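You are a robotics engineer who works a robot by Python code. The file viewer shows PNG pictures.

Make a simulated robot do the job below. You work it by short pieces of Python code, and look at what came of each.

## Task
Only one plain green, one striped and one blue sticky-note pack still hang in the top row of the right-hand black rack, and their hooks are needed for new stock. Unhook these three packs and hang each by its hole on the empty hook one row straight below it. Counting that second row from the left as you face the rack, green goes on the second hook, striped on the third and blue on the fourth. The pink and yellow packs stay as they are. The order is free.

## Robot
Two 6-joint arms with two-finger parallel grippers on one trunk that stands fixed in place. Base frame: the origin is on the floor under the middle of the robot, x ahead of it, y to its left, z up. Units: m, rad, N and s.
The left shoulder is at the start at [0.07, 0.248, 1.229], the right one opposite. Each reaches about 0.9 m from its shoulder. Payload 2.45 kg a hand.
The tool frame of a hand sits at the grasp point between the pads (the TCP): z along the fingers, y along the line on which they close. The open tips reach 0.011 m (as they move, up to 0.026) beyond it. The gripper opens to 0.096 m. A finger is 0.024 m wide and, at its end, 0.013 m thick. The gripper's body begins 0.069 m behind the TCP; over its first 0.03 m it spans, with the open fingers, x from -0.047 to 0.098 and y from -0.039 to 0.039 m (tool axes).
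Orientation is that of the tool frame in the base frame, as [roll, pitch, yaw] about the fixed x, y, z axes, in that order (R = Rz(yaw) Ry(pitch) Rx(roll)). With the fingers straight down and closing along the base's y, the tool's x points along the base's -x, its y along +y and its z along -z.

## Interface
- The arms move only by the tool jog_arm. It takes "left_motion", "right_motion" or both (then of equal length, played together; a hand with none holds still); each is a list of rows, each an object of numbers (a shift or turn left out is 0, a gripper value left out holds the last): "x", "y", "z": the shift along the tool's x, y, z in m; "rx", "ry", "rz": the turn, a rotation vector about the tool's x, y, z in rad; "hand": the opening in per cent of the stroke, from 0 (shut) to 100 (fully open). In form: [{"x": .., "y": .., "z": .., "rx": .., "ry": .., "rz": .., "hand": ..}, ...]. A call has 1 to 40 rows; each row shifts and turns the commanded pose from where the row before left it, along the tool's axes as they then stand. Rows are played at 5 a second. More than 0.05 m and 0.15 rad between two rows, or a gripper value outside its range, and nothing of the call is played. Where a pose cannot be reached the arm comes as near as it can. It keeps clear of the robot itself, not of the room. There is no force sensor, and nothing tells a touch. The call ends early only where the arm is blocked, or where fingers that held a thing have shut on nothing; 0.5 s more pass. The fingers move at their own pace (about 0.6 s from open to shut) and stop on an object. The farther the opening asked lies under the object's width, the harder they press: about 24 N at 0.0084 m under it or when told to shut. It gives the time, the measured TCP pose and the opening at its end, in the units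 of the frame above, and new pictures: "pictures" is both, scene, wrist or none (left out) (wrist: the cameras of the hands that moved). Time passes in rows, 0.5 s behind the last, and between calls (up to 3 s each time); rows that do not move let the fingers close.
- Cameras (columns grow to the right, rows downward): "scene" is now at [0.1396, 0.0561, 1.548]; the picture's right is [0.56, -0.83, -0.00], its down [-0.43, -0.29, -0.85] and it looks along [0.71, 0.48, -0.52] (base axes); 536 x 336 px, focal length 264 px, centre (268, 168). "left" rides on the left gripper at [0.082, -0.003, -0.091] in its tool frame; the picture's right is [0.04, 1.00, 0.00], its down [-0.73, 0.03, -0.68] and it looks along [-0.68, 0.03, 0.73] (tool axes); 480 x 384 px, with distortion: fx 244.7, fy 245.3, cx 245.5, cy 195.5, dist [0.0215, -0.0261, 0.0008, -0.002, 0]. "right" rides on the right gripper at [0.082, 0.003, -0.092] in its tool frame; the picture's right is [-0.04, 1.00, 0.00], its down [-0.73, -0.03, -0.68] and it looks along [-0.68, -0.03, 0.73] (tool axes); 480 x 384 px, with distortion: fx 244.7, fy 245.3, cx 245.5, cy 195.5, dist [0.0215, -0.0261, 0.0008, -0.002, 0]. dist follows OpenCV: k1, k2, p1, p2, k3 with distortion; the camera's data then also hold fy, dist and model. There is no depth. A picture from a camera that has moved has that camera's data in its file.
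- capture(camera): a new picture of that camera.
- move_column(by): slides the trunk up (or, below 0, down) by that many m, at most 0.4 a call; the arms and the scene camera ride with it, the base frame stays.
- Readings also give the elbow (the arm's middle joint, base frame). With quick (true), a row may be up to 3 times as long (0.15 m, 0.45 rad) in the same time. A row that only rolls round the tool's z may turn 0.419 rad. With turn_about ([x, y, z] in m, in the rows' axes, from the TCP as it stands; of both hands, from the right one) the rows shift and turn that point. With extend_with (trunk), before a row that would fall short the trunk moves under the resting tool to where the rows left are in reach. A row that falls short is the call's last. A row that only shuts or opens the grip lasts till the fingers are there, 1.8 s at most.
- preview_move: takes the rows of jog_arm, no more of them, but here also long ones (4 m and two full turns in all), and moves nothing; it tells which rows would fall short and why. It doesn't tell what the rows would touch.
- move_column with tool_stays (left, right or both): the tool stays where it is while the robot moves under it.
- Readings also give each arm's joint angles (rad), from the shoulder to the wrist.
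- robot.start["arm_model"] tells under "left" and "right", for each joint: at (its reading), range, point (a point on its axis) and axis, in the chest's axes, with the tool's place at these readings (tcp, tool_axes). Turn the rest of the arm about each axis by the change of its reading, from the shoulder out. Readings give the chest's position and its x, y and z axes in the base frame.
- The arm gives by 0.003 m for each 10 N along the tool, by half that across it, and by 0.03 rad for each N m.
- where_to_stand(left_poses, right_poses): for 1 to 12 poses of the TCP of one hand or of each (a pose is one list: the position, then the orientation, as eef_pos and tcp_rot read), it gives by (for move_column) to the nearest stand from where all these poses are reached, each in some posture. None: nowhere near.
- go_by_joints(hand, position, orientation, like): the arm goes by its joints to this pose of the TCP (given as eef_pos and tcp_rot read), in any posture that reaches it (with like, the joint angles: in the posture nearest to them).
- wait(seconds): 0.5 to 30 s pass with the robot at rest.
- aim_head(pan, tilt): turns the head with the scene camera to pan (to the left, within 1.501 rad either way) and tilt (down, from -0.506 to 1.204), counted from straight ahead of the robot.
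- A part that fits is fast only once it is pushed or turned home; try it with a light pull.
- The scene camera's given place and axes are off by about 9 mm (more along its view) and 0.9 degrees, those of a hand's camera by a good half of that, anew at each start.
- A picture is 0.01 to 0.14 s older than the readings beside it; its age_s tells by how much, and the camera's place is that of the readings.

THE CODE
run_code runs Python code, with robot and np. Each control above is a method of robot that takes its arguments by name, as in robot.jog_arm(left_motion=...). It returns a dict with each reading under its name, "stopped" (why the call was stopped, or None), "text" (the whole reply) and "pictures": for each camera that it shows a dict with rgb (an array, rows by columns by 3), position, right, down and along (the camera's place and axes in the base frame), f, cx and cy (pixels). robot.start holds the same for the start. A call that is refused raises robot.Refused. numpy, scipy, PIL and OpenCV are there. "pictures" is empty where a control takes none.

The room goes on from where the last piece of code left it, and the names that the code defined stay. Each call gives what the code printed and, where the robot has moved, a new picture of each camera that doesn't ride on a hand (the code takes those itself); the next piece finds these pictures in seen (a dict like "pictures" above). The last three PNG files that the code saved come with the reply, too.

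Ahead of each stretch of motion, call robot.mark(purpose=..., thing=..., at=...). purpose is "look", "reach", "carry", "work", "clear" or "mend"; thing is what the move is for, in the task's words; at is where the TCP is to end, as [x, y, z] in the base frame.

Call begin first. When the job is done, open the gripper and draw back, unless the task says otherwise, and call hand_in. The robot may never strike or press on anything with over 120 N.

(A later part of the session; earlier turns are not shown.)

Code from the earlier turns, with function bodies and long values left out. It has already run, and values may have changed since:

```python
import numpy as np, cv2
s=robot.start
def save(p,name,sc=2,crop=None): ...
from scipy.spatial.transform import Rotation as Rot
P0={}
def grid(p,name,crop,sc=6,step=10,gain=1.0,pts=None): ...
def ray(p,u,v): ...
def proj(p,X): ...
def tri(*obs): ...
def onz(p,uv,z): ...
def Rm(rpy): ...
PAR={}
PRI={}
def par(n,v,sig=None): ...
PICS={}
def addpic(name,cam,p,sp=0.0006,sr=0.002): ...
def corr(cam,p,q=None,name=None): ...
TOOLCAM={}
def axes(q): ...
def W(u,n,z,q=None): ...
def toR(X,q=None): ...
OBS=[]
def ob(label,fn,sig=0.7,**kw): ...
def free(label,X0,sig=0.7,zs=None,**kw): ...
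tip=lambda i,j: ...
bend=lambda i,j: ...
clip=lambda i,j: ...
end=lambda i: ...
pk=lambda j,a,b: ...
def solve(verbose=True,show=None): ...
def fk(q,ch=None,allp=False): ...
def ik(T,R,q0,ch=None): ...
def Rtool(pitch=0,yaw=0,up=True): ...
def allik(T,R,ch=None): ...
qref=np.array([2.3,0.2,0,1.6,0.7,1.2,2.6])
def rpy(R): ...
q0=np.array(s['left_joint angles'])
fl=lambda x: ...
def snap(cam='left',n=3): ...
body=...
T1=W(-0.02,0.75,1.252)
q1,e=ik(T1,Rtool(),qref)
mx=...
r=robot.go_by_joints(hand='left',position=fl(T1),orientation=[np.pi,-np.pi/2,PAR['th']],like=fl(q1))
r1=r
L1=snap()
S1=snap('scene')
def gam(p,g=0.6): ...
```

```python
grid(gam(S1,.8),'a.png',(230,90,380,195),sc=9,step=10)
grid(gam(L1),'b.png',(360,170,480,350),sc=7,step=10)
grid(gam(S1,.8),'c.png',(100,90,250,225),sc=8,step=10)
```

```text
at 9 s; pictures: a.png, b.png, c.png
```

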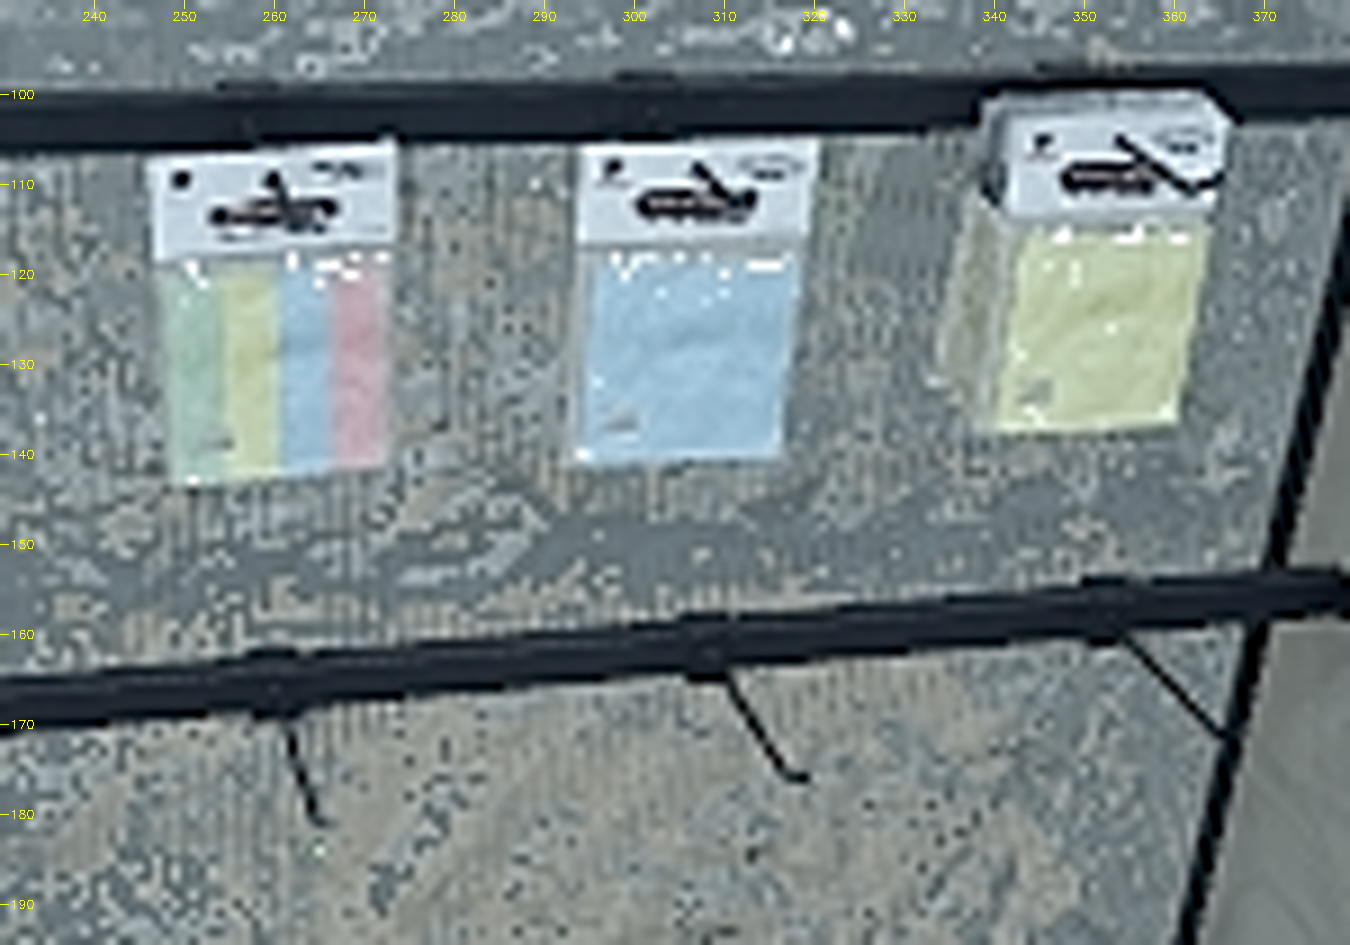

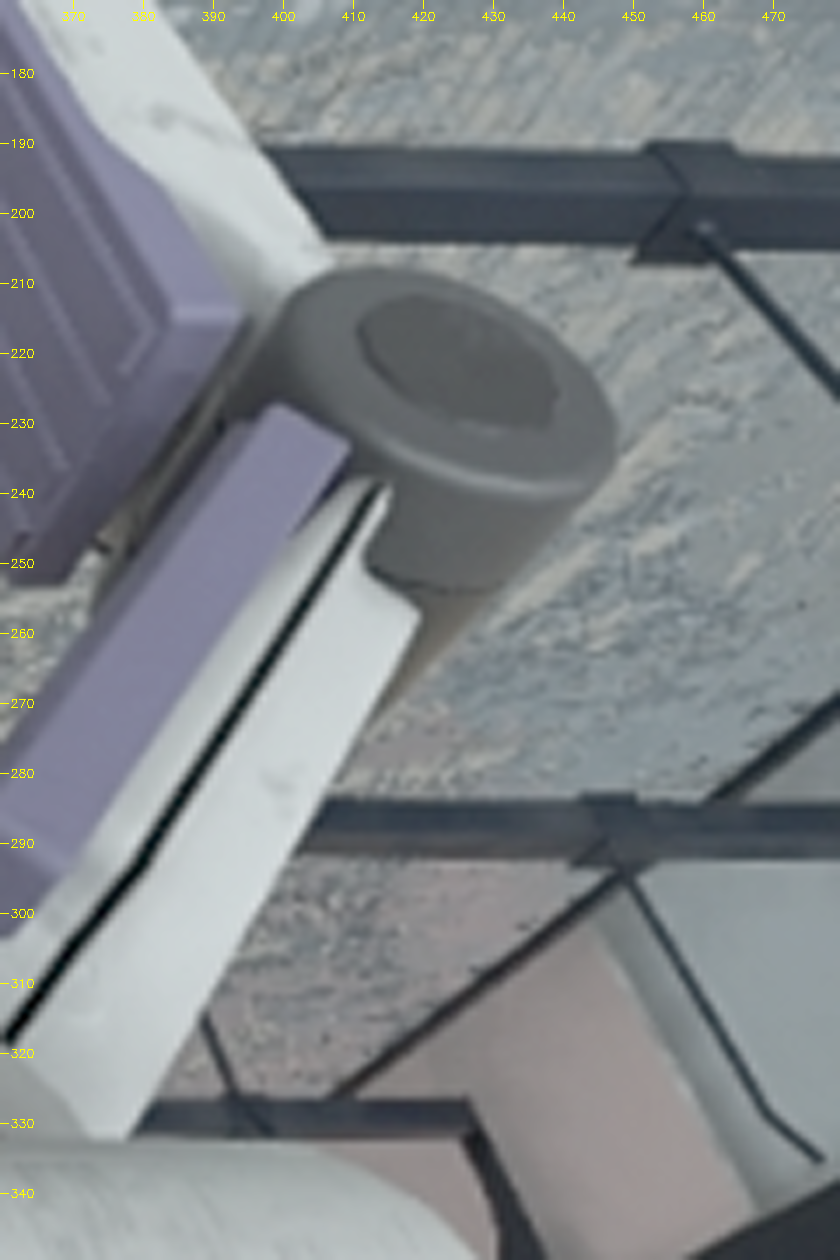

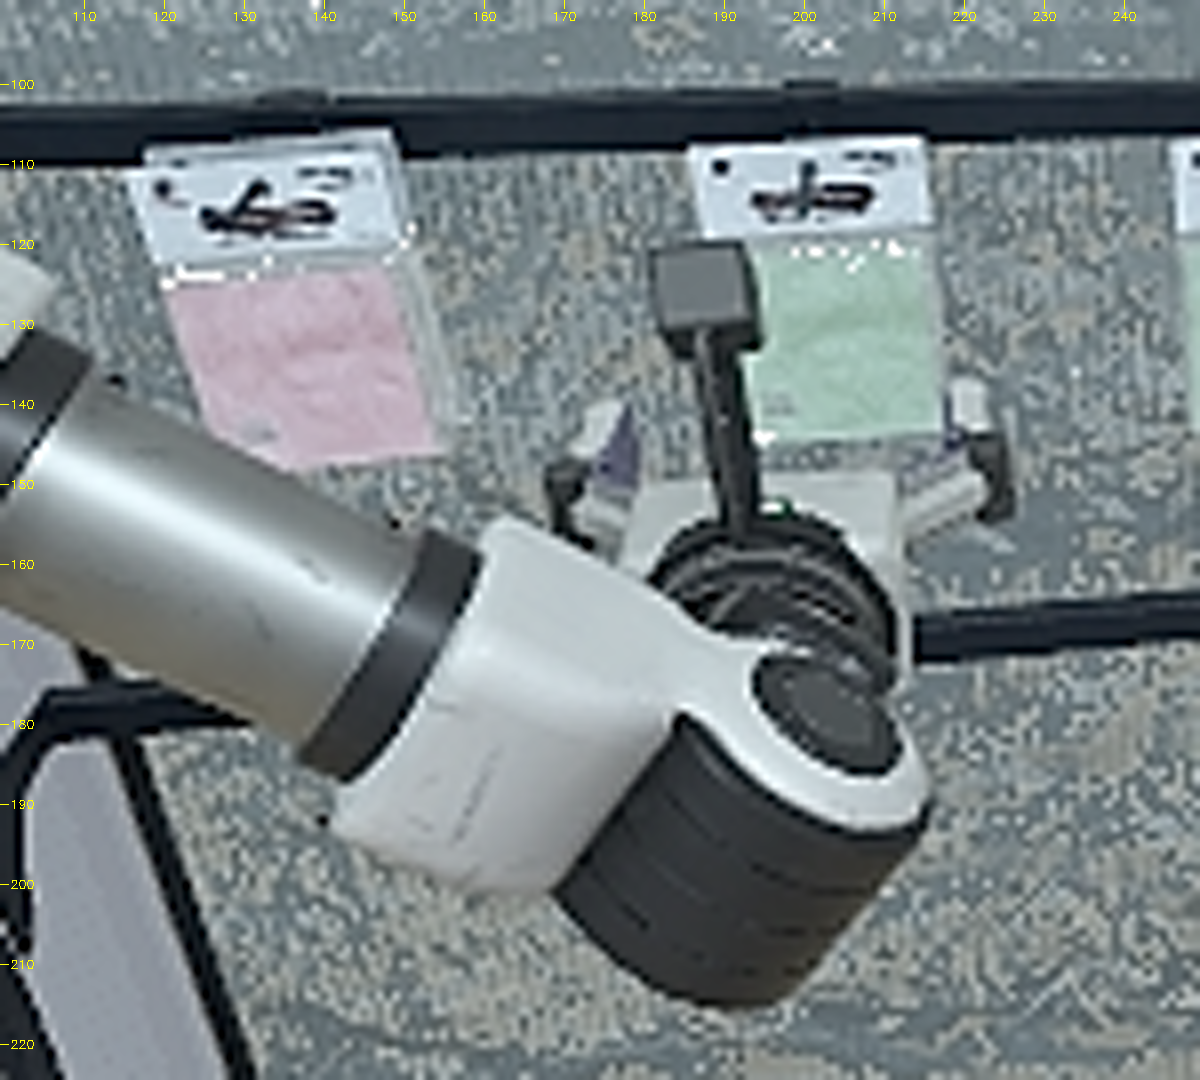

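```python
addpic('L1','left',L1);addpic('S1','scene',S1)
old=['blueBR','blueBL','strBL','strTR','strH','strTL','strBR','gTL','gTR','gBL','gBR','gH']
OBS[:]=[o for o in OBS if o[0] not in old]
for k in ['pw','ph','phole']: PAR.pop(k,None);PRI.pop(k,None)
par('kw',0.082,0.01);par('kt',0.012,0.01);par('kb',0.025,0.01);par('kpw',0.08,0.01);par('kf',0.005,0.004);par('kp',0.113,0.02);par('kdrop',0.0017,0.0005);par('klx',-0.03);par('klz',0.002);par('kcx',0.033);par('kcz',0.0);par('khx',0,0.001)
par('nroot',0.947);par('dzroot',0,0.01)
for j in (2,3,4):
    par(f'pyaw{j}',0,0.15);par(f'ppit{j}',0,0.03);par(f'prol{j}',0,0.02)
def rodz(q,i,n): return q[f'z{i}']+q['dzbend']+(q['dzroot']-q['dzbend'])*(n-q['nbend'])/(q['nroot']-q['nbend'])
def feat(q,k):
    x=q['khx']
    return np.array({'TL':(x-q['kw']/2,0,q['kt']),'TR':(x+q['kw']/2,0,q['kt']),'CL':(x-q['kw']/2,0,-q['kb']),'CR':(x+q['kw']/2,0,-q['kb']),'BL':(x-q['kpw']/2,-q['kf'],-q['kp']),'BR':(x+q['kpw']/2,-q['kf'],-q['kp']),'H':(0,0,0),'LG':(q['klx'],0,q['klz']),'CI':(q['kcx'],0,q['kcz'])}[k])
def Rp(yaw,pit,rol):
    c,s_=np.cos,np.sin
    return np.array([[c(yaw),-s_(yaw),0],[s_(yaw),c(yaw),0],[0,0,1]])@np.array([[1,0,0],[0,c(pit),-s_(pit)],[0,s_(pit),c(pit)]])@np.array([[c(rol),0,s_(rol)],[0,1,0],[-s_(rol),0,c(rol)]])
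def pk(j,k):
    def f(q):
        v=Rp(q[f'pyaw{j}'],q[f'ppit{j}'],q[f'prol{j}'])@feat(q,k)+[q[f'u1{j}'],q[f'pn{j}'],rodz(q,1,q[f'pn{j}'])-q['kdrop']]
        return W(*v,q)
    return f
root=lambda i,j:(lambda q:W(q[f'u{i}{j}'],q['nroot'],q[f'z{i}']+q['dzroot'],q))
def po(j,k,sig=0.6,**kw): ob(f'p{j}{k}',pk(j,k),sig,**kw)
po(2,'TL',S0=(185.3,107.6),L1=(195.6,10.3));po(2,'TR',S0=(214.5,106.3),L1=(300.6,13.1));po(2,'CL',S0=(187.3,119.3),L1=(200.6,57.7));po(2,'CR',S0=(215.7,117.8),L1=(294.2,60.2))
po(2,'BL',1,S0=(192,145.3),L1=(209,142.7));po(2,'BR',1,S0=(217.7,143.2),L1=(281.2,144.7));po(2,'H',1,L1=(248,27));po(2,'LG',S0=(189.1,110.4),L1=(210.3,22.3));po(2,'CI',L1=(291,26.4))
po(3,'TL',S0=(245.3,106.8),L1=(410.2,29.2));po(3,'TR',S0=(272.7,105.3),L0=(435,315.8));po(3,'CL',S0=(246.2,118.3),L1=(394.5,73.8));po(3,'CR',L0=(420,287.3),S0=(272.7,116.6))
po(3,'BL',1,S0=(248,143.7),L0=(447,208.5));po(3,'BR',1,S0=(272.3,141.3),L1=(434.3,154.7));po(3,'H',1,L1=(451.3,46.5));po(3,'LG',S0=(249.2,109.4),L1=(419.6,40.6))
po(4,'TL',S1=(293.6,105.4));po(4,'TR',S1=(320.6,105));po(4,'CL',S1=(293.4,116.5));po(4,'CR',S1=(319.4,116.2));po(4,'LG',S1=(297.6,108.1));po(4,'BR',1,S1=(316.2,140.4),L0=(307.5,264.5));po(4,'BL',1,S1=(293.2,141.2),L0=(349,248.5))
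ob('c14',clip(1,4),1.5,S1=(301.3,101.6))
ob('t12',tip(1,2),0.7,L1=(250.6,24.5));ob('b12',bend(1,2),1,L1=(249,37));ob('t22',tip(2,2),0.6,L1=(231.8,252.6));ob('r22',root(2,2),0.7,L1=(234.1,198));ob('c22',clip(2,2),0.7,L1=(234.3,194))
ob('r23',root(2,3),0.7,L1=(460.2,202.6));ob('c23',clip(2,3),1,L1=(458,198.6))
ob('c31',clip(3,1),0.7,L1=(154.5,282.5));ob('c32',clip(3,2),0.7,L1=(237.2,284.2));ob('c33',clip(3,3),0.7,L1=(295.1,285.3));ob('c35',clip(3,5),1,L1=(446.5,288.3))
ob('t35',tip(3,5),L1=(476.8,335.2));ob('b35',bend(3,5),L1=(469.2,328.5));ob('e4',end(4),1.5,L1=(427,329))
ob('t23',tip(2,3),S1=(266,181.2));ob('t24',tip(2,4),S1=(319.3,176));ob('b24',bend(2,4),S1=(317,175.7));ob('c24',clip(2,4),1,S1=(308,161.5));ob('c25',clip(2,5),1,S1=(352.3,157.4));ob('c23',clip(2,3),1,S1=(260,165.5))
import time;t=time.time()
solve(show=['scene','left','th','n','d','z','u1','u2','p','k']);print(time.time()-t)
```

```text
cost 589.3150701043437 rms 4.793428208678164
  big t23 S0 [27.0275 -3.1494]
  big c23 S0 [25.6873 -1.713 ]
  big c25 L0 [-2.2282 -0.7042]
  big t35 L0 [1.5583 1.1357]
  big t35 R0 [2.392  1.4498]
  big t45 L0 [-1.8191 -1.553 ]
  big t45 R0 [-0.9724 -1.391 ]
  big p3H L1 [ 3.3362 -1.8862]
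  big t22 L1 [-0.2082 -3.9306]
  big r23 L1 [-44.2202   0.8743]
  big c23 L1 [-49.6667   0.72  ]
  big t35 L1 [-0.0848 -1.6141]
  big t23 S1 [26.3526 -2.5732]
  big c23 S1 [24.8648 -1.3559]
scene_t0=-0.0013±0.0030; scene_r0=0.0042±0.0040; scene_t1=0.0086±0.0034; scene_r1=-0.0100±0.0036; scene_t2=-0.0120±0.0033; scene_r2=-0.0152±0.0033; left_t0=0.0016±0.0002; left_r0=-0.0019±0.0022; left_t1=0.0069±0.0007; left_r1=-0.0007±0.0018; left_t2=0.0080±0.0011; left_r2=-0.0044±0.0024; th=0.7767±0.0034; nbar=0.9564±0.0032; ntip=0.8450±0.0027; nbend=0.8615±0.0029; dztip=0.0073±0.0015; dzbend=-0.0034±0.0015; z1=1.2902±0.0018; u11=-0.1700±1.0000; u12=-0.0156±0.0027; u13=0.1592±0.0028; u14=0.3104±0.0033; u15=0.5500±1.0000; z2=1.0502±0.0028; u21=-0.2269±0.0044; u22=-0.0270±0.0032; u23=0.2641±0.0280; u24=0.3556±0.0033; u25=0.5359±0.0042; z3=0.7415±0.0046; z4=0.4428±0.0069; pn2=0.9104±0.0028; pn3=0.8972±0.0024; pn4=0.8910±0.0033; kw=0.0856±0.0008; kt=0.0099±0.0007; kb=0.0249±0.0007; kpw=0.0805±0.0016; kf=0.0012±0.0028; kp=0.1110±0.0018; kdrop=0.0070±0.0030; klx=-0.0318±0.0006; klz=0.0019±0.0007; kcx=0.0362±0.0007; kcz=0.0008±0.0008; khx=-0.0000±0.0005; nroot=0.9388±0.0052; dzroot=0.0078±0.0048; pyaw2=0.0005±0.0312; ppit2=-0.0240±0.0233; prol2=-0.0156±0.0065; pyaw3=-0.0018±0.0248; ppit3=0.0064±0.0199; prol3=-0.0315±0.0075; pyaw4=-0.0243±0.0383; ppit4=0.0021±0.0240; prol4=0.0145±0.0129
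11.056151151657104
at 9 s; pictures: none, as the robot has not moved
```

```python
OBS[:]=[o for o in OBS if not(o[0] in('r23','c23') and o[1]=='L1')]
ob('r24',root(2,4),0.7,L1=(460.2,202.6));ob('c24',clip(2,4),1,L1=(458,198.6));PAR['u23']=0.17
SH=['scene','left','th','n','d','z','u1','u2','p','k']
solve(show=SH)
```

```text
cost 112.63495327666485 rms 0.726200252433808
  big t31 S0 [-0.0242  1.5778]
  big t35 L0 [1.1073 1.5548]
  big t35 R0 [1.9078 1.9246]
  big t45 L0 [-1.8925 -1.4697]
  big t45 R0 [-1.0156 -1.304 ]
  big p3H L1 [ 3.2556 -1.5452]
  big t22 L1 [-0.1434 -3.4994]
  big t35 L1 [-0.3494 -2.1156]
scene_t0=-0.0012±0.0029; scene_r0=0.0030±0.0039; scene_t1=0.0075±0.0033; scene_r1=-0.0117±0.0035; scene_t2=-0.0116±0.0033; scene_r2=-0.0170±0.0033; left_t0=0.0015±0.0002; left_r0=-0.0021±0.0022; left_t1=0.0072±0.0008; left_r1=0.0005±0.0018; left_t2=0.0077±0.0011; left_r2=-0.0062±0.0023; th=0.7812±0.0033; nbar=0.9567±0.0030; ntip=0.8439±0.0026; nbend=0.8598±0.0028; dztip=0.0081±0.0012; dzbend=-0.0026±0.0013; z1=1.2899±0.0016; u11=-0.1700±1.0000; u12=-0.0116±0.0026; u13=0.1621±0.0027; u14=0.3106±0.0033; u15=0.5500±1.0000; z2=1.0499±0.0025; u21=-0.2225±0.0042; u22=-0.0224±0.0031; u23=0.1739±0.0033; u24=0.3586±0.0033; u25=0.5397±0.0042; z3=0.7411±0.0043; z4=0.4418±0.0064; pn2=0.9121±0.0027; pn3=0.8943±0.0022; pn4=0.8859±0.0034; kw=0.0861±0.0007; kt=0.0104±0.0006; kb=0.0244±0.0006; kpw=0.0799±0.0016; kf=0.0017±0.0028; kp=0.1099±0.0017; kdrop=0.0025±0.0006; klx=-0.0319±0.0006; klz=0.0023±0.0006; kcx=0.0367±0.0007; kcz=0.0015±0.0007; khx=0.0001±0.0005; nroot=0.9503±0.0030; dzroot=-0.0003±0.0015; pyaw2=-0.0106±0.0329; ppit2=-0.0402±0.0254; prol2=-0.0184±0.0071; pyaw3=0.0023±0.0245; ppit3=0.0094±0.0202; prol3=-0.0343±0.0071; pyaw4=-0.0247±0.0377; ppit4=0.0088±0.0244; prol4=0.0071±0.0123
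at 9 s; pictures: none, as the robot has not moved
```

```python
for i in (1,2,3,4):
    for j in range(1,6):
        if (i,j) in((1,1),(1,5)): continue
        par(f'dl{i}{j}',0,0.008)
        if i<3: par(f'hy{i}{j}',0,0.005);par(f'hp{i}{j}',0,0.005)
def hpt(q,i,j,n,dz):
    l=q['nroot']-n
    return W(q[f'u{i}{j}']+q.get(f'hy{i}{j}',0)*l,n,q[f'z{i}']+dz+q.get(f'hp{i}{j}',0)*l,q)
tip=lambda i,j:(lambda q:hpt(q,i,j,q['ntip']-q[f'dl{i}{j}'],q['dztip']))
bend=lambda i,j:(lambda q:hpt(q,i,j,q['nbend']-q[f'dl{i}{j}'],q['dzbend']))
for j in (2,3,4): par(f'psx{j}',1,0.03 if j!=2 else 1e-4);par(f'psz{j}',1,0.03 if j!=2 else 1e-4)
def featj(q,j,k): return feat(q,k)*[q[f'psx{j}'],1,q[f'psz{j}']]
def pk(j,k):
    def f(q):
        v=Rp(q[f'pyaw{j}'],q[f'ppit{j}'],q[f'prol{j}'])@featj(q,j,k)
        return W(*v,q)+hpt(q,1,j,q[f'pn{j}'],rodz(q,1,q[f'pn{j}'])-q['z1']-q['kdrop'])
    return f
import re
for a,o in enumerate(OBS):
    m=re.fullmatch(r'([tb])(\d)(\d)',o[0])
    if m: OBS[a]=(o[0],o[1],o[2],(tip if m[1]=='t' else bend)(int(m[2]),int(m[3])),o[4])
    m=re.fullmatch(r'p(\d)([A-Z]+)',o[0])
    if m: OBS[a]=(o[0],o[1],o[2],pk(int(m[1]),m[2]),o[4])
solve(show=SH+['h'])
```

```text
cost 52.93370450261834 rms 0.45161358163785714
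scene_t0=-0.0014±0.0030; scene_r0=0.0039±0.0039; scene_t1=0.0085±0.0033; scene_r1=-0.0111±0.0036; scene_t2=-0.0126±0.0033; scene_r2=-0.0152±0.0034; left_t0=0.0016±0.0002; left_r0=-0.0047±0.0022; left_t1=0.0062±0.0007; left_r1=-0.0002±0.0017; left_t2=0.0085±0.0011; left_r2=-0.0038±0.0023; th=0.7829±0.0035; nbar=0.9602±0.0029; ntip=0.8512±0.0034; nbend=0.8691±0.0037; dztip=0.0071±0.0013; dzbend=-0.0038±0.0014; z1=1.2884±0.0017; u11=-0.1700±1.0000; u12=-0.0098±0.0029; u13=0.1657±0.0030; u14=0.3136±0.0036; u15=0.5500±1.0000; z2=1.0487±0.0025; u21=-0.2224±0.0045; u22=-0.0213±0.0033; u23=0.1759±0.0035; u24=0.3615±0.0036; u25=0.5439±0.0044; z3=0.7346±0.0042; z4=0.4300±0.0064; pn2=0.9174±0.0035; pn3=0.8989±0.0023; pn4=0.8883±0.0039; kw=0.0879±0.0011; kt=0.0111±0.0006; kb=0.0246±0.0007; kpw=0.0822±0.0018; kf=0.0033±0.0027; kp=0.1109±0.0022; kdrop=0.0019±0.0005; klx=-0.0325±0.0007; klz=0.0029±0.0006; kcx=0.0373±0.0008; kcz=0.0019±0.0007; khx=-0.0000±0.0005; nroot=0.9511±0.0029; dzroot=-0.0005±0.0016; pyaw2=-0.0185±0.0326; ppit2=-0.0345±0.0272; prol2=-0.0175±0.0068; pyaw3=0.0006±0.0257; ppit3=-0.0051±0.0214; prol3=-0.0259±0.0076; pyaw4=-0.0490±0.0457; ppit4=0.0132±0.0271; prol4=0.0055±0.0136; dl12=-0.0077±0.0060; hy12=0.0020±0.0048; hp12=0.0055±0.0058; dl13=-0.0000±0.0080; hy13=0.0000±0.0050; hp13=-0.0074±0.0065; dl14=-0.0000±0.0080; hy14=-0.0001±0.0050; hp14=-0.0006±0.0050; dl21=0.0035±0.0037; hy21=-0.0000±0.0050; hp21=-0.0002±0.0050; dl22=0.0105±0.0027; hy22=0.0002±0.0045; hp22=0.0001±0.0050; dl23=0.0070±0.0038; hy23=0.0008±0.0050; hp23=-0.0002±0.0050; dl24=0.0073±0.0028; hy24=0.0018±0.0049; hp24=0.0011±0.0050; dl25=0.0071±0.0030; hy25=0.0012±0.0050; hp25=0.0010±0.0050; dl31=-0.0071±0.0040; dl32=-0.0021±0.0029; dl33=-0.0014±0.0029; dl34=-0.0001±0.0029; dl35=0.0113±0.0028; dl41=-0.0035±0.0039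; dl42=-0.0036±0.0039; dl43=-0.0056±0.0033; dl44=-0.0009±0.0030; dl45=-0.0078±0.0034; psx2=1.0000±0.0001; psz2=1.0000±0.0001; psx3=0.9636±0.0155; psz3=0.9818±0.0159; psx4=0.9652±0.0207; psz4=0.9845±0.0213
at 9 s; pictures: none, as the robot has not moved
```

```python
from scipy.spatial.transform import Slerp
TH0=0.7729
CMD=[T1.copy(),Rm([np.pi,-np.pi/2,TH0])]
def rows_to(poses,hands=None,cmd=None):
    T,R=cmd or CMD;rows=[]
    for i,(t,r) in enumerate(poses):
        d=R.T@(t-T);w=Rot.from_matrix(R.T@r).as_rotvec()
        row=dict(zip(['x','y','z','rx','ry','rz'],fl(np.r_[d,w])))
        if hands is not None and hands[i] is not None: row['hand']=float(hands[i])
        rows.append(row);T,R=t,r
    return rows
LAST={}
def play(poses,hands=None):
    r=robot.jog_arm(left_motion=rows_to(poses,hands))
    CMD[:]=[poses[-1][0].copy(),poses[-1][1].copy()];LAST.update(r)
    report(r);return r
def report(r):
    print('stopped',r['stopped'],'| tcp',toR(r['left_eef_pos']),'err mm',1000*toR(np.array(r['left_eef_pos'])-CMD[0]),'rot err',Rot.from_matrix(CMD[1].T@Rm(r['left_tcp_rot'])).as_rotvec(),'gap',r['left_finger_gap'],'q',r['left_joint angles'],'chest',r['chest position'])
def line(T,R,n,start=None):
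    T0,R0=start or CMD;w=Rot.from_matrix(R0.T@R).as_rotvec();out=[]
    for k in range(1,n+1):
        a=k/n;a=a*a*(3-2*a)
        out.append((T0+(T-T0)*a,R0@Rot.from_rotvec(w*a).as_matrix()))
    return out
T2=W(PAR['u12'],0.835,1.240)
robot.mark(purpose='reach',thing='green sticky-note pack',at=fl(T2))
r2=play(line(T2,Rtool(),5))
L2=snap();S2=snap('scene')
grid(L2,'a.png',(0,0,480,384),sc=3,step=20)
grid(gam(L2,.8),'b.png',(150,0,350,110),sc=7,step=10)
grid(gam(L2),'c.png',(170,160,320,320),sc=7,step=10)
```

```text
stopped None | tcp [-0.0095  0.8337  1.2409] err mm [ 0.3606 -1.2712  0.9   ] rot err [-0.0073 -0.0032  0.0035] gap 0.0959 q [2.7, 0.869, 0.0, 2.044, 0.229, 1.328, 2.297] chest [0.0039, 0.0013, 1.2295]
at 11 s; pictures: scene, a.png, b.png, c.png
```

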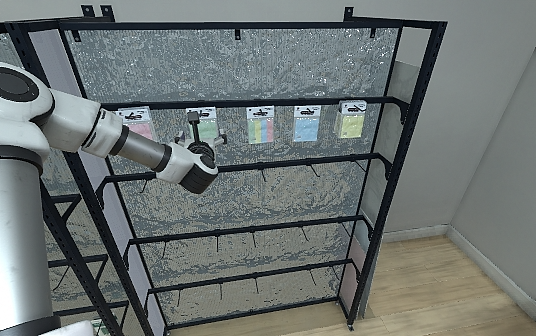

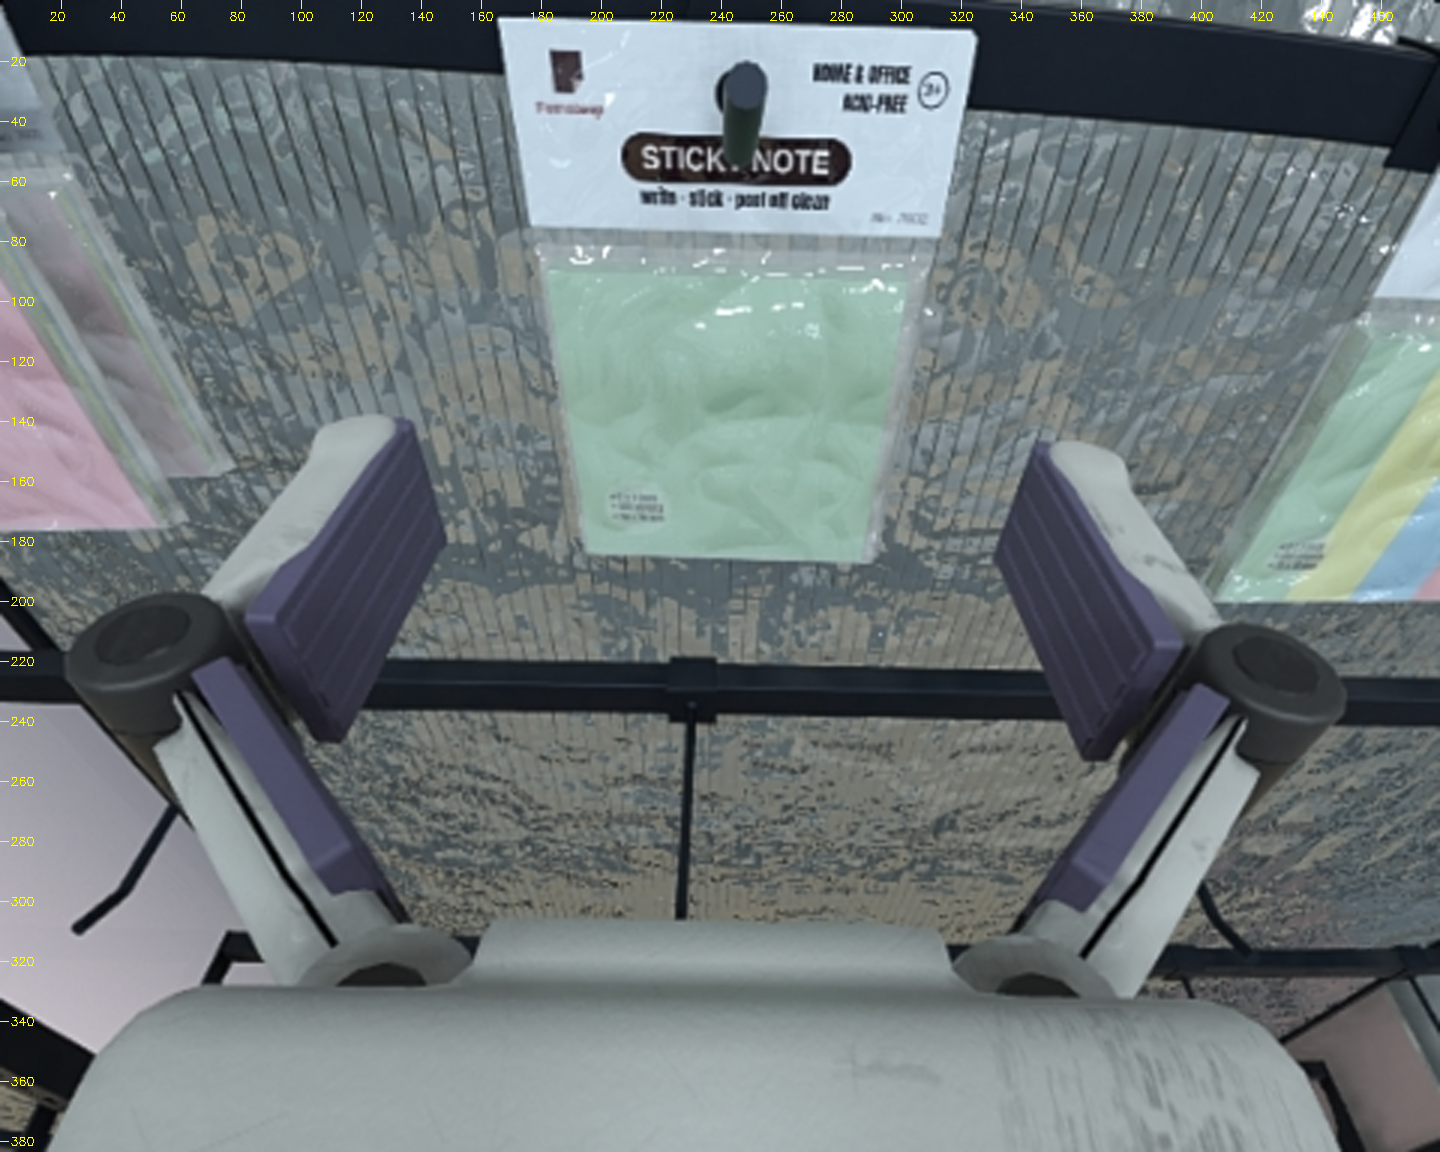

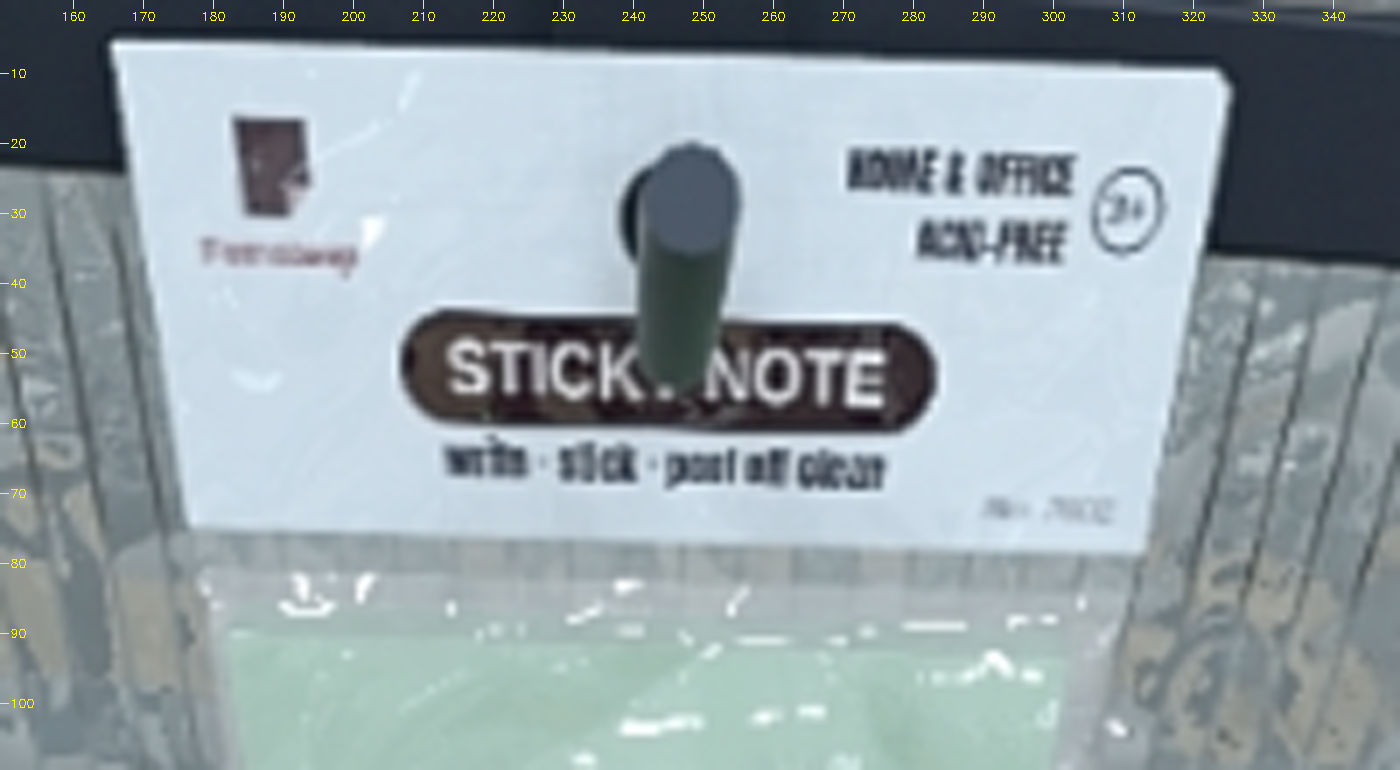

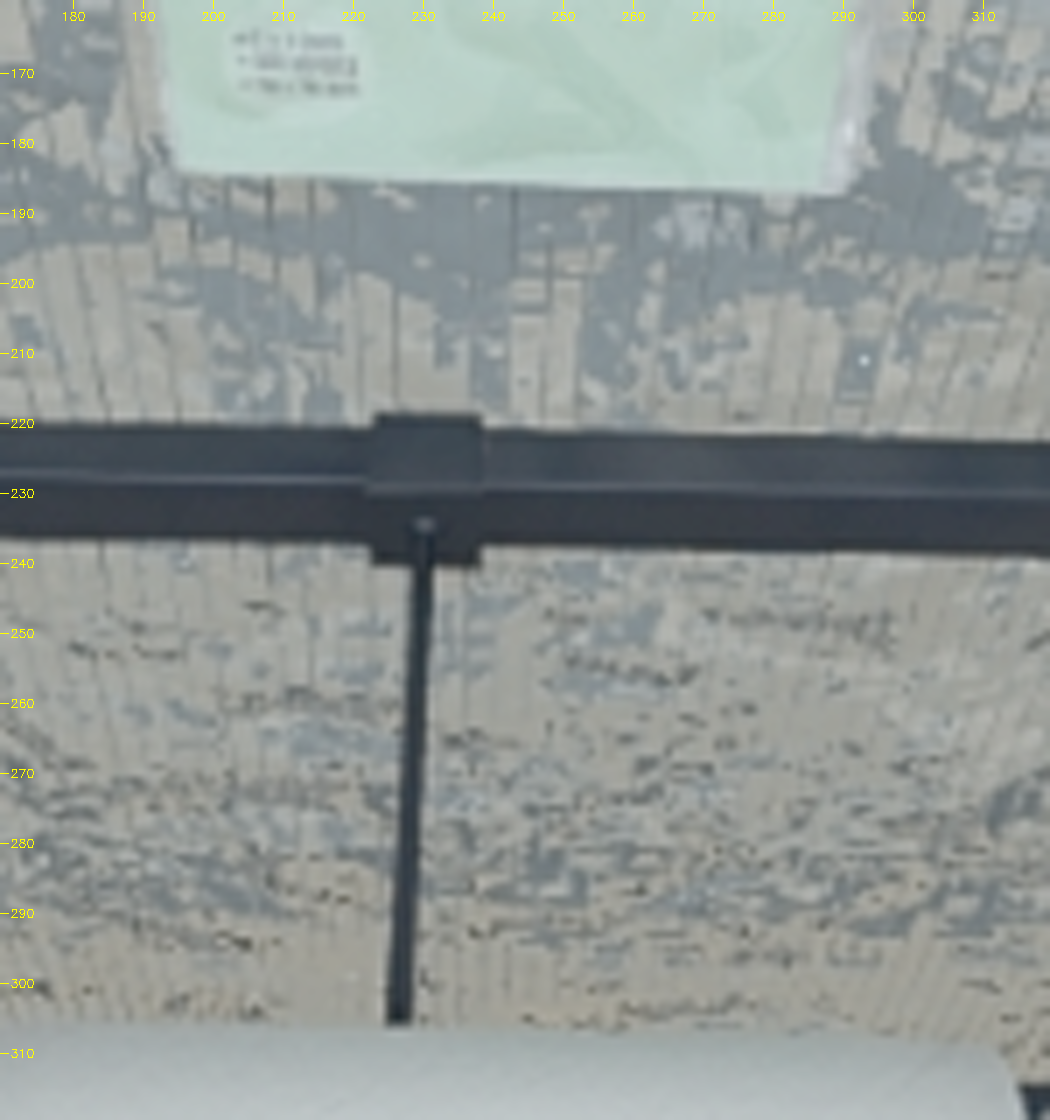

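```python
grid(gam(L2,.8),'a.png',(10,255,90,330),sc=10,step=10)
grid(gam(L2),'b.png',(380,280,480,370),sc=10,step=10)
grid(gam(L2),'c.png',(380,0,480,210),sc=5,step=10)
print(L2['position'],L2['along'])
for i in range(3):
    p=robot.capture(camera='left')['pictures']['left'];print(p['position'],p['along'],p['right'])
for r_,p in((r1,L1),(r2,L2)):
    R=Rm(r_['left_tcp_rot']);print(R.T@(p['position']-r_['left_eef_pos']),R.T@p['right'],R.T@p['along'])
```

```text
[0.5179 0.534  1.3242] [ 0.538   0.4957 -0.6818]
[0.5179 0.534  1.3242] [ 0.538   0.4957 -0.6818] [ 0.7013 -0.7119  0.0357]
[0.5179 0.534  1.3242] [ 0.538   0.4957 -0.6818] [ 0.7013 -0.7119  0.0357]
[0.5179 0.534  1.3242] [ 0.538   0.4957 -0.6818] [ 0.7013 -0.7119  0.0357]
[ 0.0823 -0.0052 -0.09  ] [ 0.039   0.9993 -0.0015] [-0.6788  0.0275  0.7339]
[ 0.083  -0.0034 -0.0902] [0.0392 0.9992 0.0022] [-0.6793  0.0251  0.7334]
at 11 s; pictures: a.png, b.png, c.png
```

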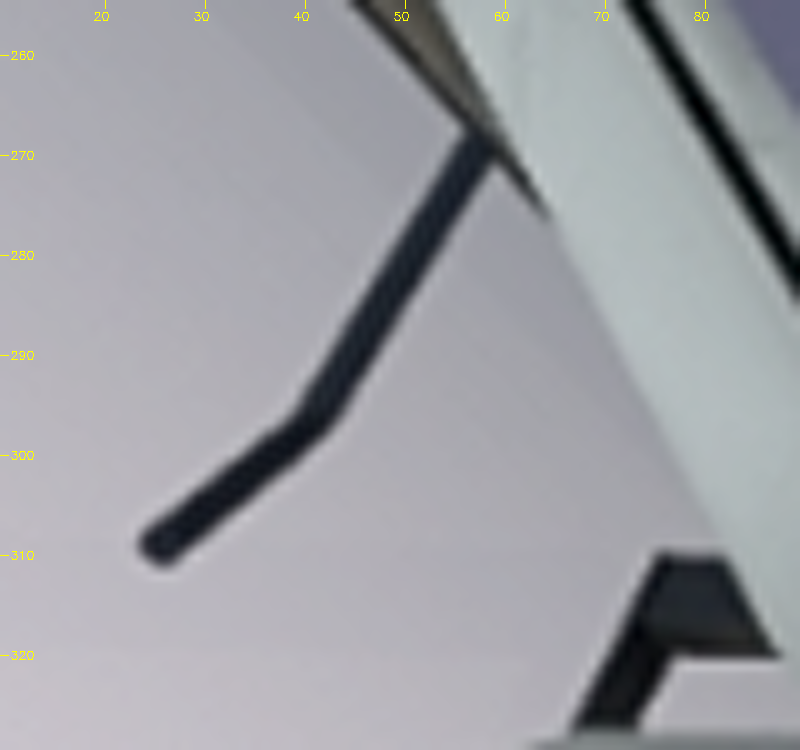

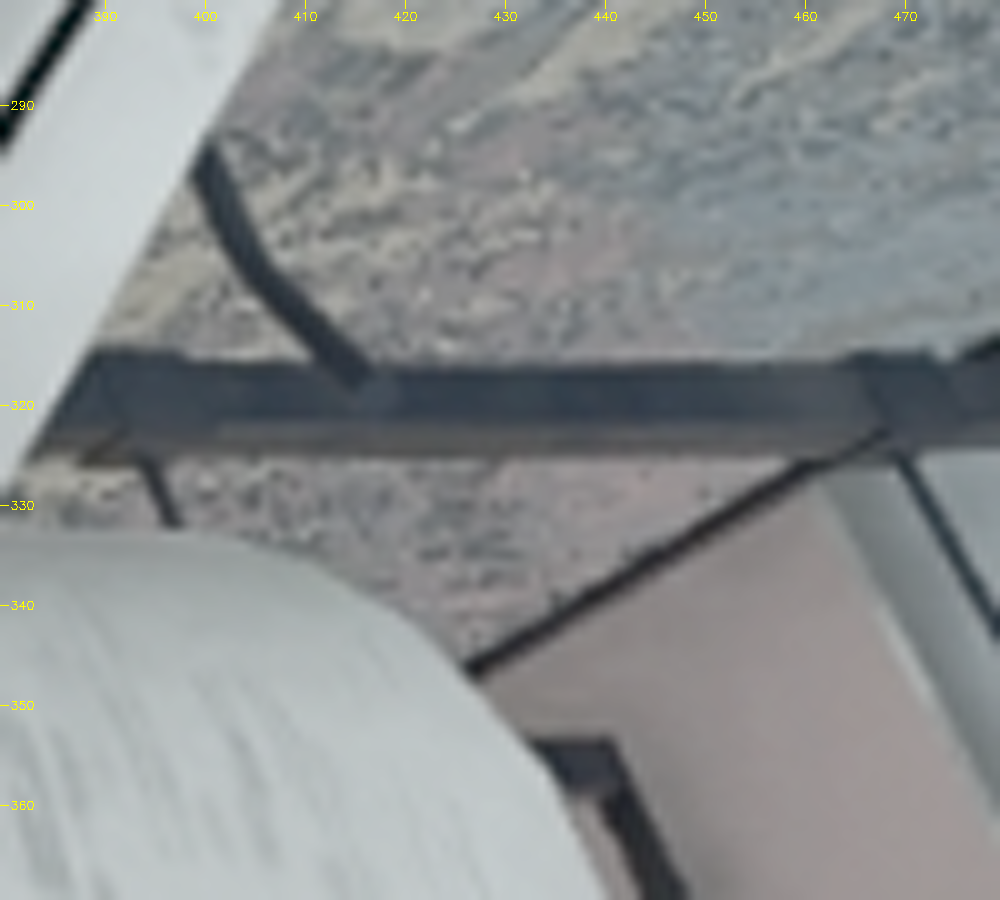

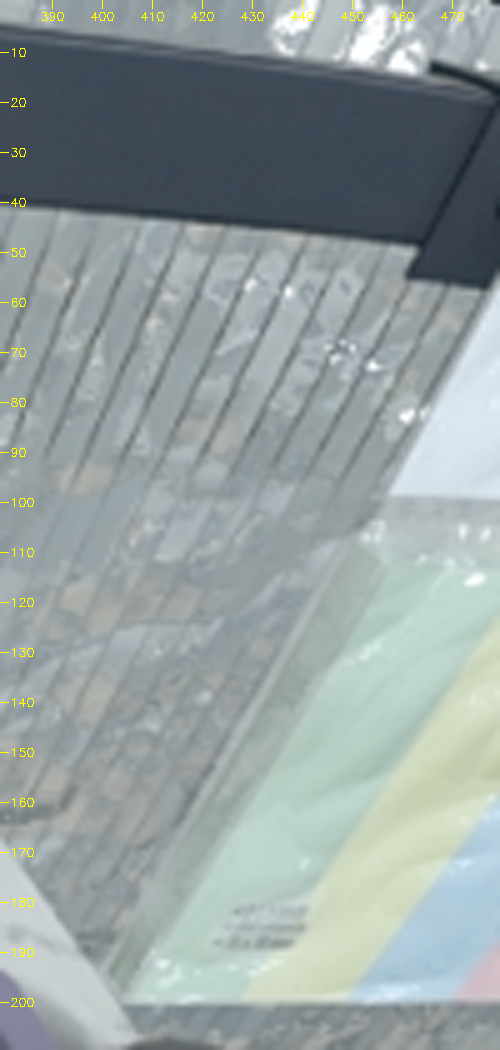

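```python
MP=np.array([0.0823,-0.0032,-0.0910]);a_=np.array([-0.6792,0.0267,0.7335]);a_/=np.linalg.norm(a_);r_=np.array([0.0393,0.9992,0]);r_-=a_*(a_@r_);r_/=np.linalg.norm(r_);MR=np.stack([r_,np.cross(a_,r_),a_],1)
def fuse(p,r):
    R=Rm(r['left_tcp_rot']);T=np.array(r['left_eef_pos'])
    A=np.stack([p['right'],p['down'],p['along']],1)
    B=Rot.from_matrix([A,R@MR]).mean().as_matrix()
    o=dict(p);o['position']=(np.array(p['position'])+T+R@MP)/2;o['right'],o['down'],o['along']=B.T
    o['Rt']=B@MR.T;o['T']=o['position']-o['Rt']@MP
    return o
TC=dict(TOOLCAM['left']);TC['position']=MP;TC['right'],TC['down'],TC['along']=MR.T
PICS['LT']=('left',TC);PICS['L0']=('left',fuse(P0['left'],s));PICS['L1']=('left',fuse(L1,r1))
addpic('L2','left',fuse(L2,r2),0.0005,0.0015)
po(2,'TL',L2=(165.4,5.4));po(2,'TR',L2=(326,9.6));po(2,'CL',L2=(176.6,74.8));po(2,'CR',L2=(313,78.6));po(2,'LG',L2=(188.2,23.6));po(2,'CI',L2=(310.6,29.6));po(2,'H',1,L2=(245.3,30.3));po(2,'BL',1,L2=(193.8,184.2));po(2,'BR',1,L2=(290.8,187))
ob('t12',tip(1,2),0.5,L2=(248.4,27.9));ob('b12',bend(1,2),1,L2=(246.4,50));ob('r22',root(2,2),0.7,L2=(230.1,235.4));ob('c22',clip(2,2),0.7,L2=(230.4,229.5))
ob('t21',tip(2,1),0.6,L2=(25.6,309));ob('b21',bend(2,1),0.7,L2=(41.3,296.2));ob('t23',tip(2,3),1,L2=(416.3,318.3));ob('b23',bend(2,3),1,L2=(404,305.3));ob('c34',clip(3,4),1,L2=(392.7,320.2));ob('c35',clip(3,5),1,L2=(467.5,320.3));ob('e4',end(4),1.5,L2=(440,356))
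po(3,'CL',L2=(457.2,98.3));po(3,'BL',1,L2=(404,200.3))
solve(show=SH+['L'])
def hk(i,j): return 'tip',toR(tip(i,j)(PAR)),'bend',toR(bend(i,j)(PAR)),'root',toR(root(i,j)(PAR))
print(hk(1,2));print(hk(2,2));print('hole',toR(pk(2,'H')(PAR)))
C=lambda n:corr(*PICS[n],None,n)
def onn(p,uv,n):
    o,d=ray(p,*uv);U,N=axes(PAR);return toR(o+d*(n-o@N)/(d@N))
n=toR(tip(1,2)(PAR))[1];print('rod',onn(C('L2'),(255.2,28),n)-onn(C('L2'),(241.6,28),n))
for uv in [(238,30.3),(180,90),(305,93),(182.5,90),(302,93),(240,82)]: print(uv,onn(C('L2'),uv,PAR['pn2']-(0.004 if uv[1]>60 else 0)))
```

```text
cost 60.050491635259164 rms 0.4586621486024494
scene_t0=-0.0016±0.0029; scene_r0=0.0028±0.0037; scene_t1=0.0076±0.0032; scene_r1=-0.0106±0.0034; scene_t2=-0.0095±0.0030; scene_r2=-0.0164±0.0031; left_t0=0.0021±0.0002; left_r0=-0.0042±0.0020; left_t1=0.0065±0.0006; left_r1=-0.0002±0.0016; left_t2=0.0081±0.0011; left_r2=-0.0044±0.0021; th=0.7846±0.0029; nbar=0.9572±0.0023; ntip=0.8487±0.0029; nbend=0.8665±0.0029; dztip=0.0070±0.0012; dzbend=-0.0038±0.0012; z1=1.2892±0.0015; u11=-0.1700±1.0000; u12=-0.0074±0.0024; u13=0.1669±0.0025; u14=0.3134±0.0032; u15=0.5500±1.0000; z2=1.0500±0.0021; u21=-0.2175±0.0034; u22=-0.0186±0.0027; u23=0.1774±0.0028; u24=0.3620±0.0031; u25=0.5439±0.0039; z3=0.7372±0.0036; z4=0.4343±0.0055; pn2=0.9108±0.0023; pn3=0.8955±0.0018; pn4=0.8841±0.0035; kw=0.0865±0.0009; kt=0.0107±0.0004; kb=0.0243±0.0005; kpw=0.0814±0.0012; kf=0.0045±0.0017; kp=0.1089±0.0015; kdrop=0.0018±0.0005; klx=-0.0321±0.0005; klz=0.0026±0.0004; kcx=0.0367±0.0005; kcz=0.0015±0.0004; khx=-0.0001±0.0003; nroot=0.9475±0.0022; dzroot=0.0002±0.0015; pyaw2=-0.0228±0.0174; ppit2=-0.0332±0.0189; prol2=-0.0193±0.0041; pyaw3=-0.0067±0.0205; ppit3=0.0079±0.0183; prol3=-0.0274±0.0063; pyaw4=-0.0476±0.0457; ppit4=0.0153±0.0271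; prol4=0.0062±0.0134; dl12=-0.0022±0.0049; dl13=0.0000±0.0080; dl14=0.0000±0.0080; dl21=0.0022±0.0025; dl22=0.0100±0.0025; dl23=0.0073±0.0025; dl24=0.0068±0.0027; dl25=0.0066±0.0029; dl31=-0.0079±0.0040; dl32=-0.0026±0.0028; dl33=-0.0018±0.0028; dl34=-0.0003±0.0028; dl35=0.0113±0.0026; dl41=-0.0039±0.0039; dl42=-0.0039±0.0039; dl43=-0.0056±0.0032; dl44=-0.0007±0.0029; dl45=-0.0074±0.0033; psx2=1.0000±0.0001; psz2=1.0000±0.0001; psx3=0.9697±0.0134; psz3=0.9952±0.0130; psx4=0.9690±0.0198; psz4=0.9877±0.0206
('tip', array([-0.0071,  0.8508,  1.297 ]), 'bend', array([-0.0072,  0.8687,  1.2861]), 'root', array([-0.0074,  0.9475,  1.2895]))
('tip', array([-0.0186,  0.8386,  1.057 ]), 'bend', array([-0.0186,  0.8565,  1.0462]), 'root', array([-0.0186,  0.9475,  1.0503]))
hole [-0.0073  0.9108  1.2861]
rod [0.0049 0.     0.0002]
(238, 30.3) [-0.0116  0.9108  1.2862]
(180, 90) [-0.0483  0.9068  1.2531]
(305, 93) [0.0325 0.9068 1.2544]
(182.5, 90) [-0.0467  0.9068  1.2532]
(302, 93) [0.0306 0.9068 1.2543]
(240, 82) [-0.0099  0.9068  1.2596]
at 11 s; pictures: none, as the robot has not moved
```

```python
T3=W(-0.0078,0.908,1.2405)
robot.mark(purpose='reach',thing='green sticky-note pack',at=fl(T3))
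ps=line(T3,Rtool(),5)
r3=play(ps+[ps[-1]]*4,[None]*5+[96,88,82,74])
L3=snap();S3=snap('scene')
grid(L3,'a.png',(0,0,480,384),sc=3,step=20)
grid(gam(L3,.8),'b.png',(80,0,410,140),sc=4,step=10)
grid(gam(S3,.8),'c.png',(150,90,250,200),sc=8,step=10)
```

```text
stopped None | tcp [-0.0092  0.9076  1.2404] err mm [-1.4387 -0.3651 -0.1   ] rot err [-0.0012 -0.0038 -0.0006] gap 0.0838 q [2.573, 0.817, 0.0, 1.768, 0.227, 1.122, 2.365] chest [0.0045, 0.002, 1.228]
at 14 s; pictures: scene, a.png, b.png, c.png
```

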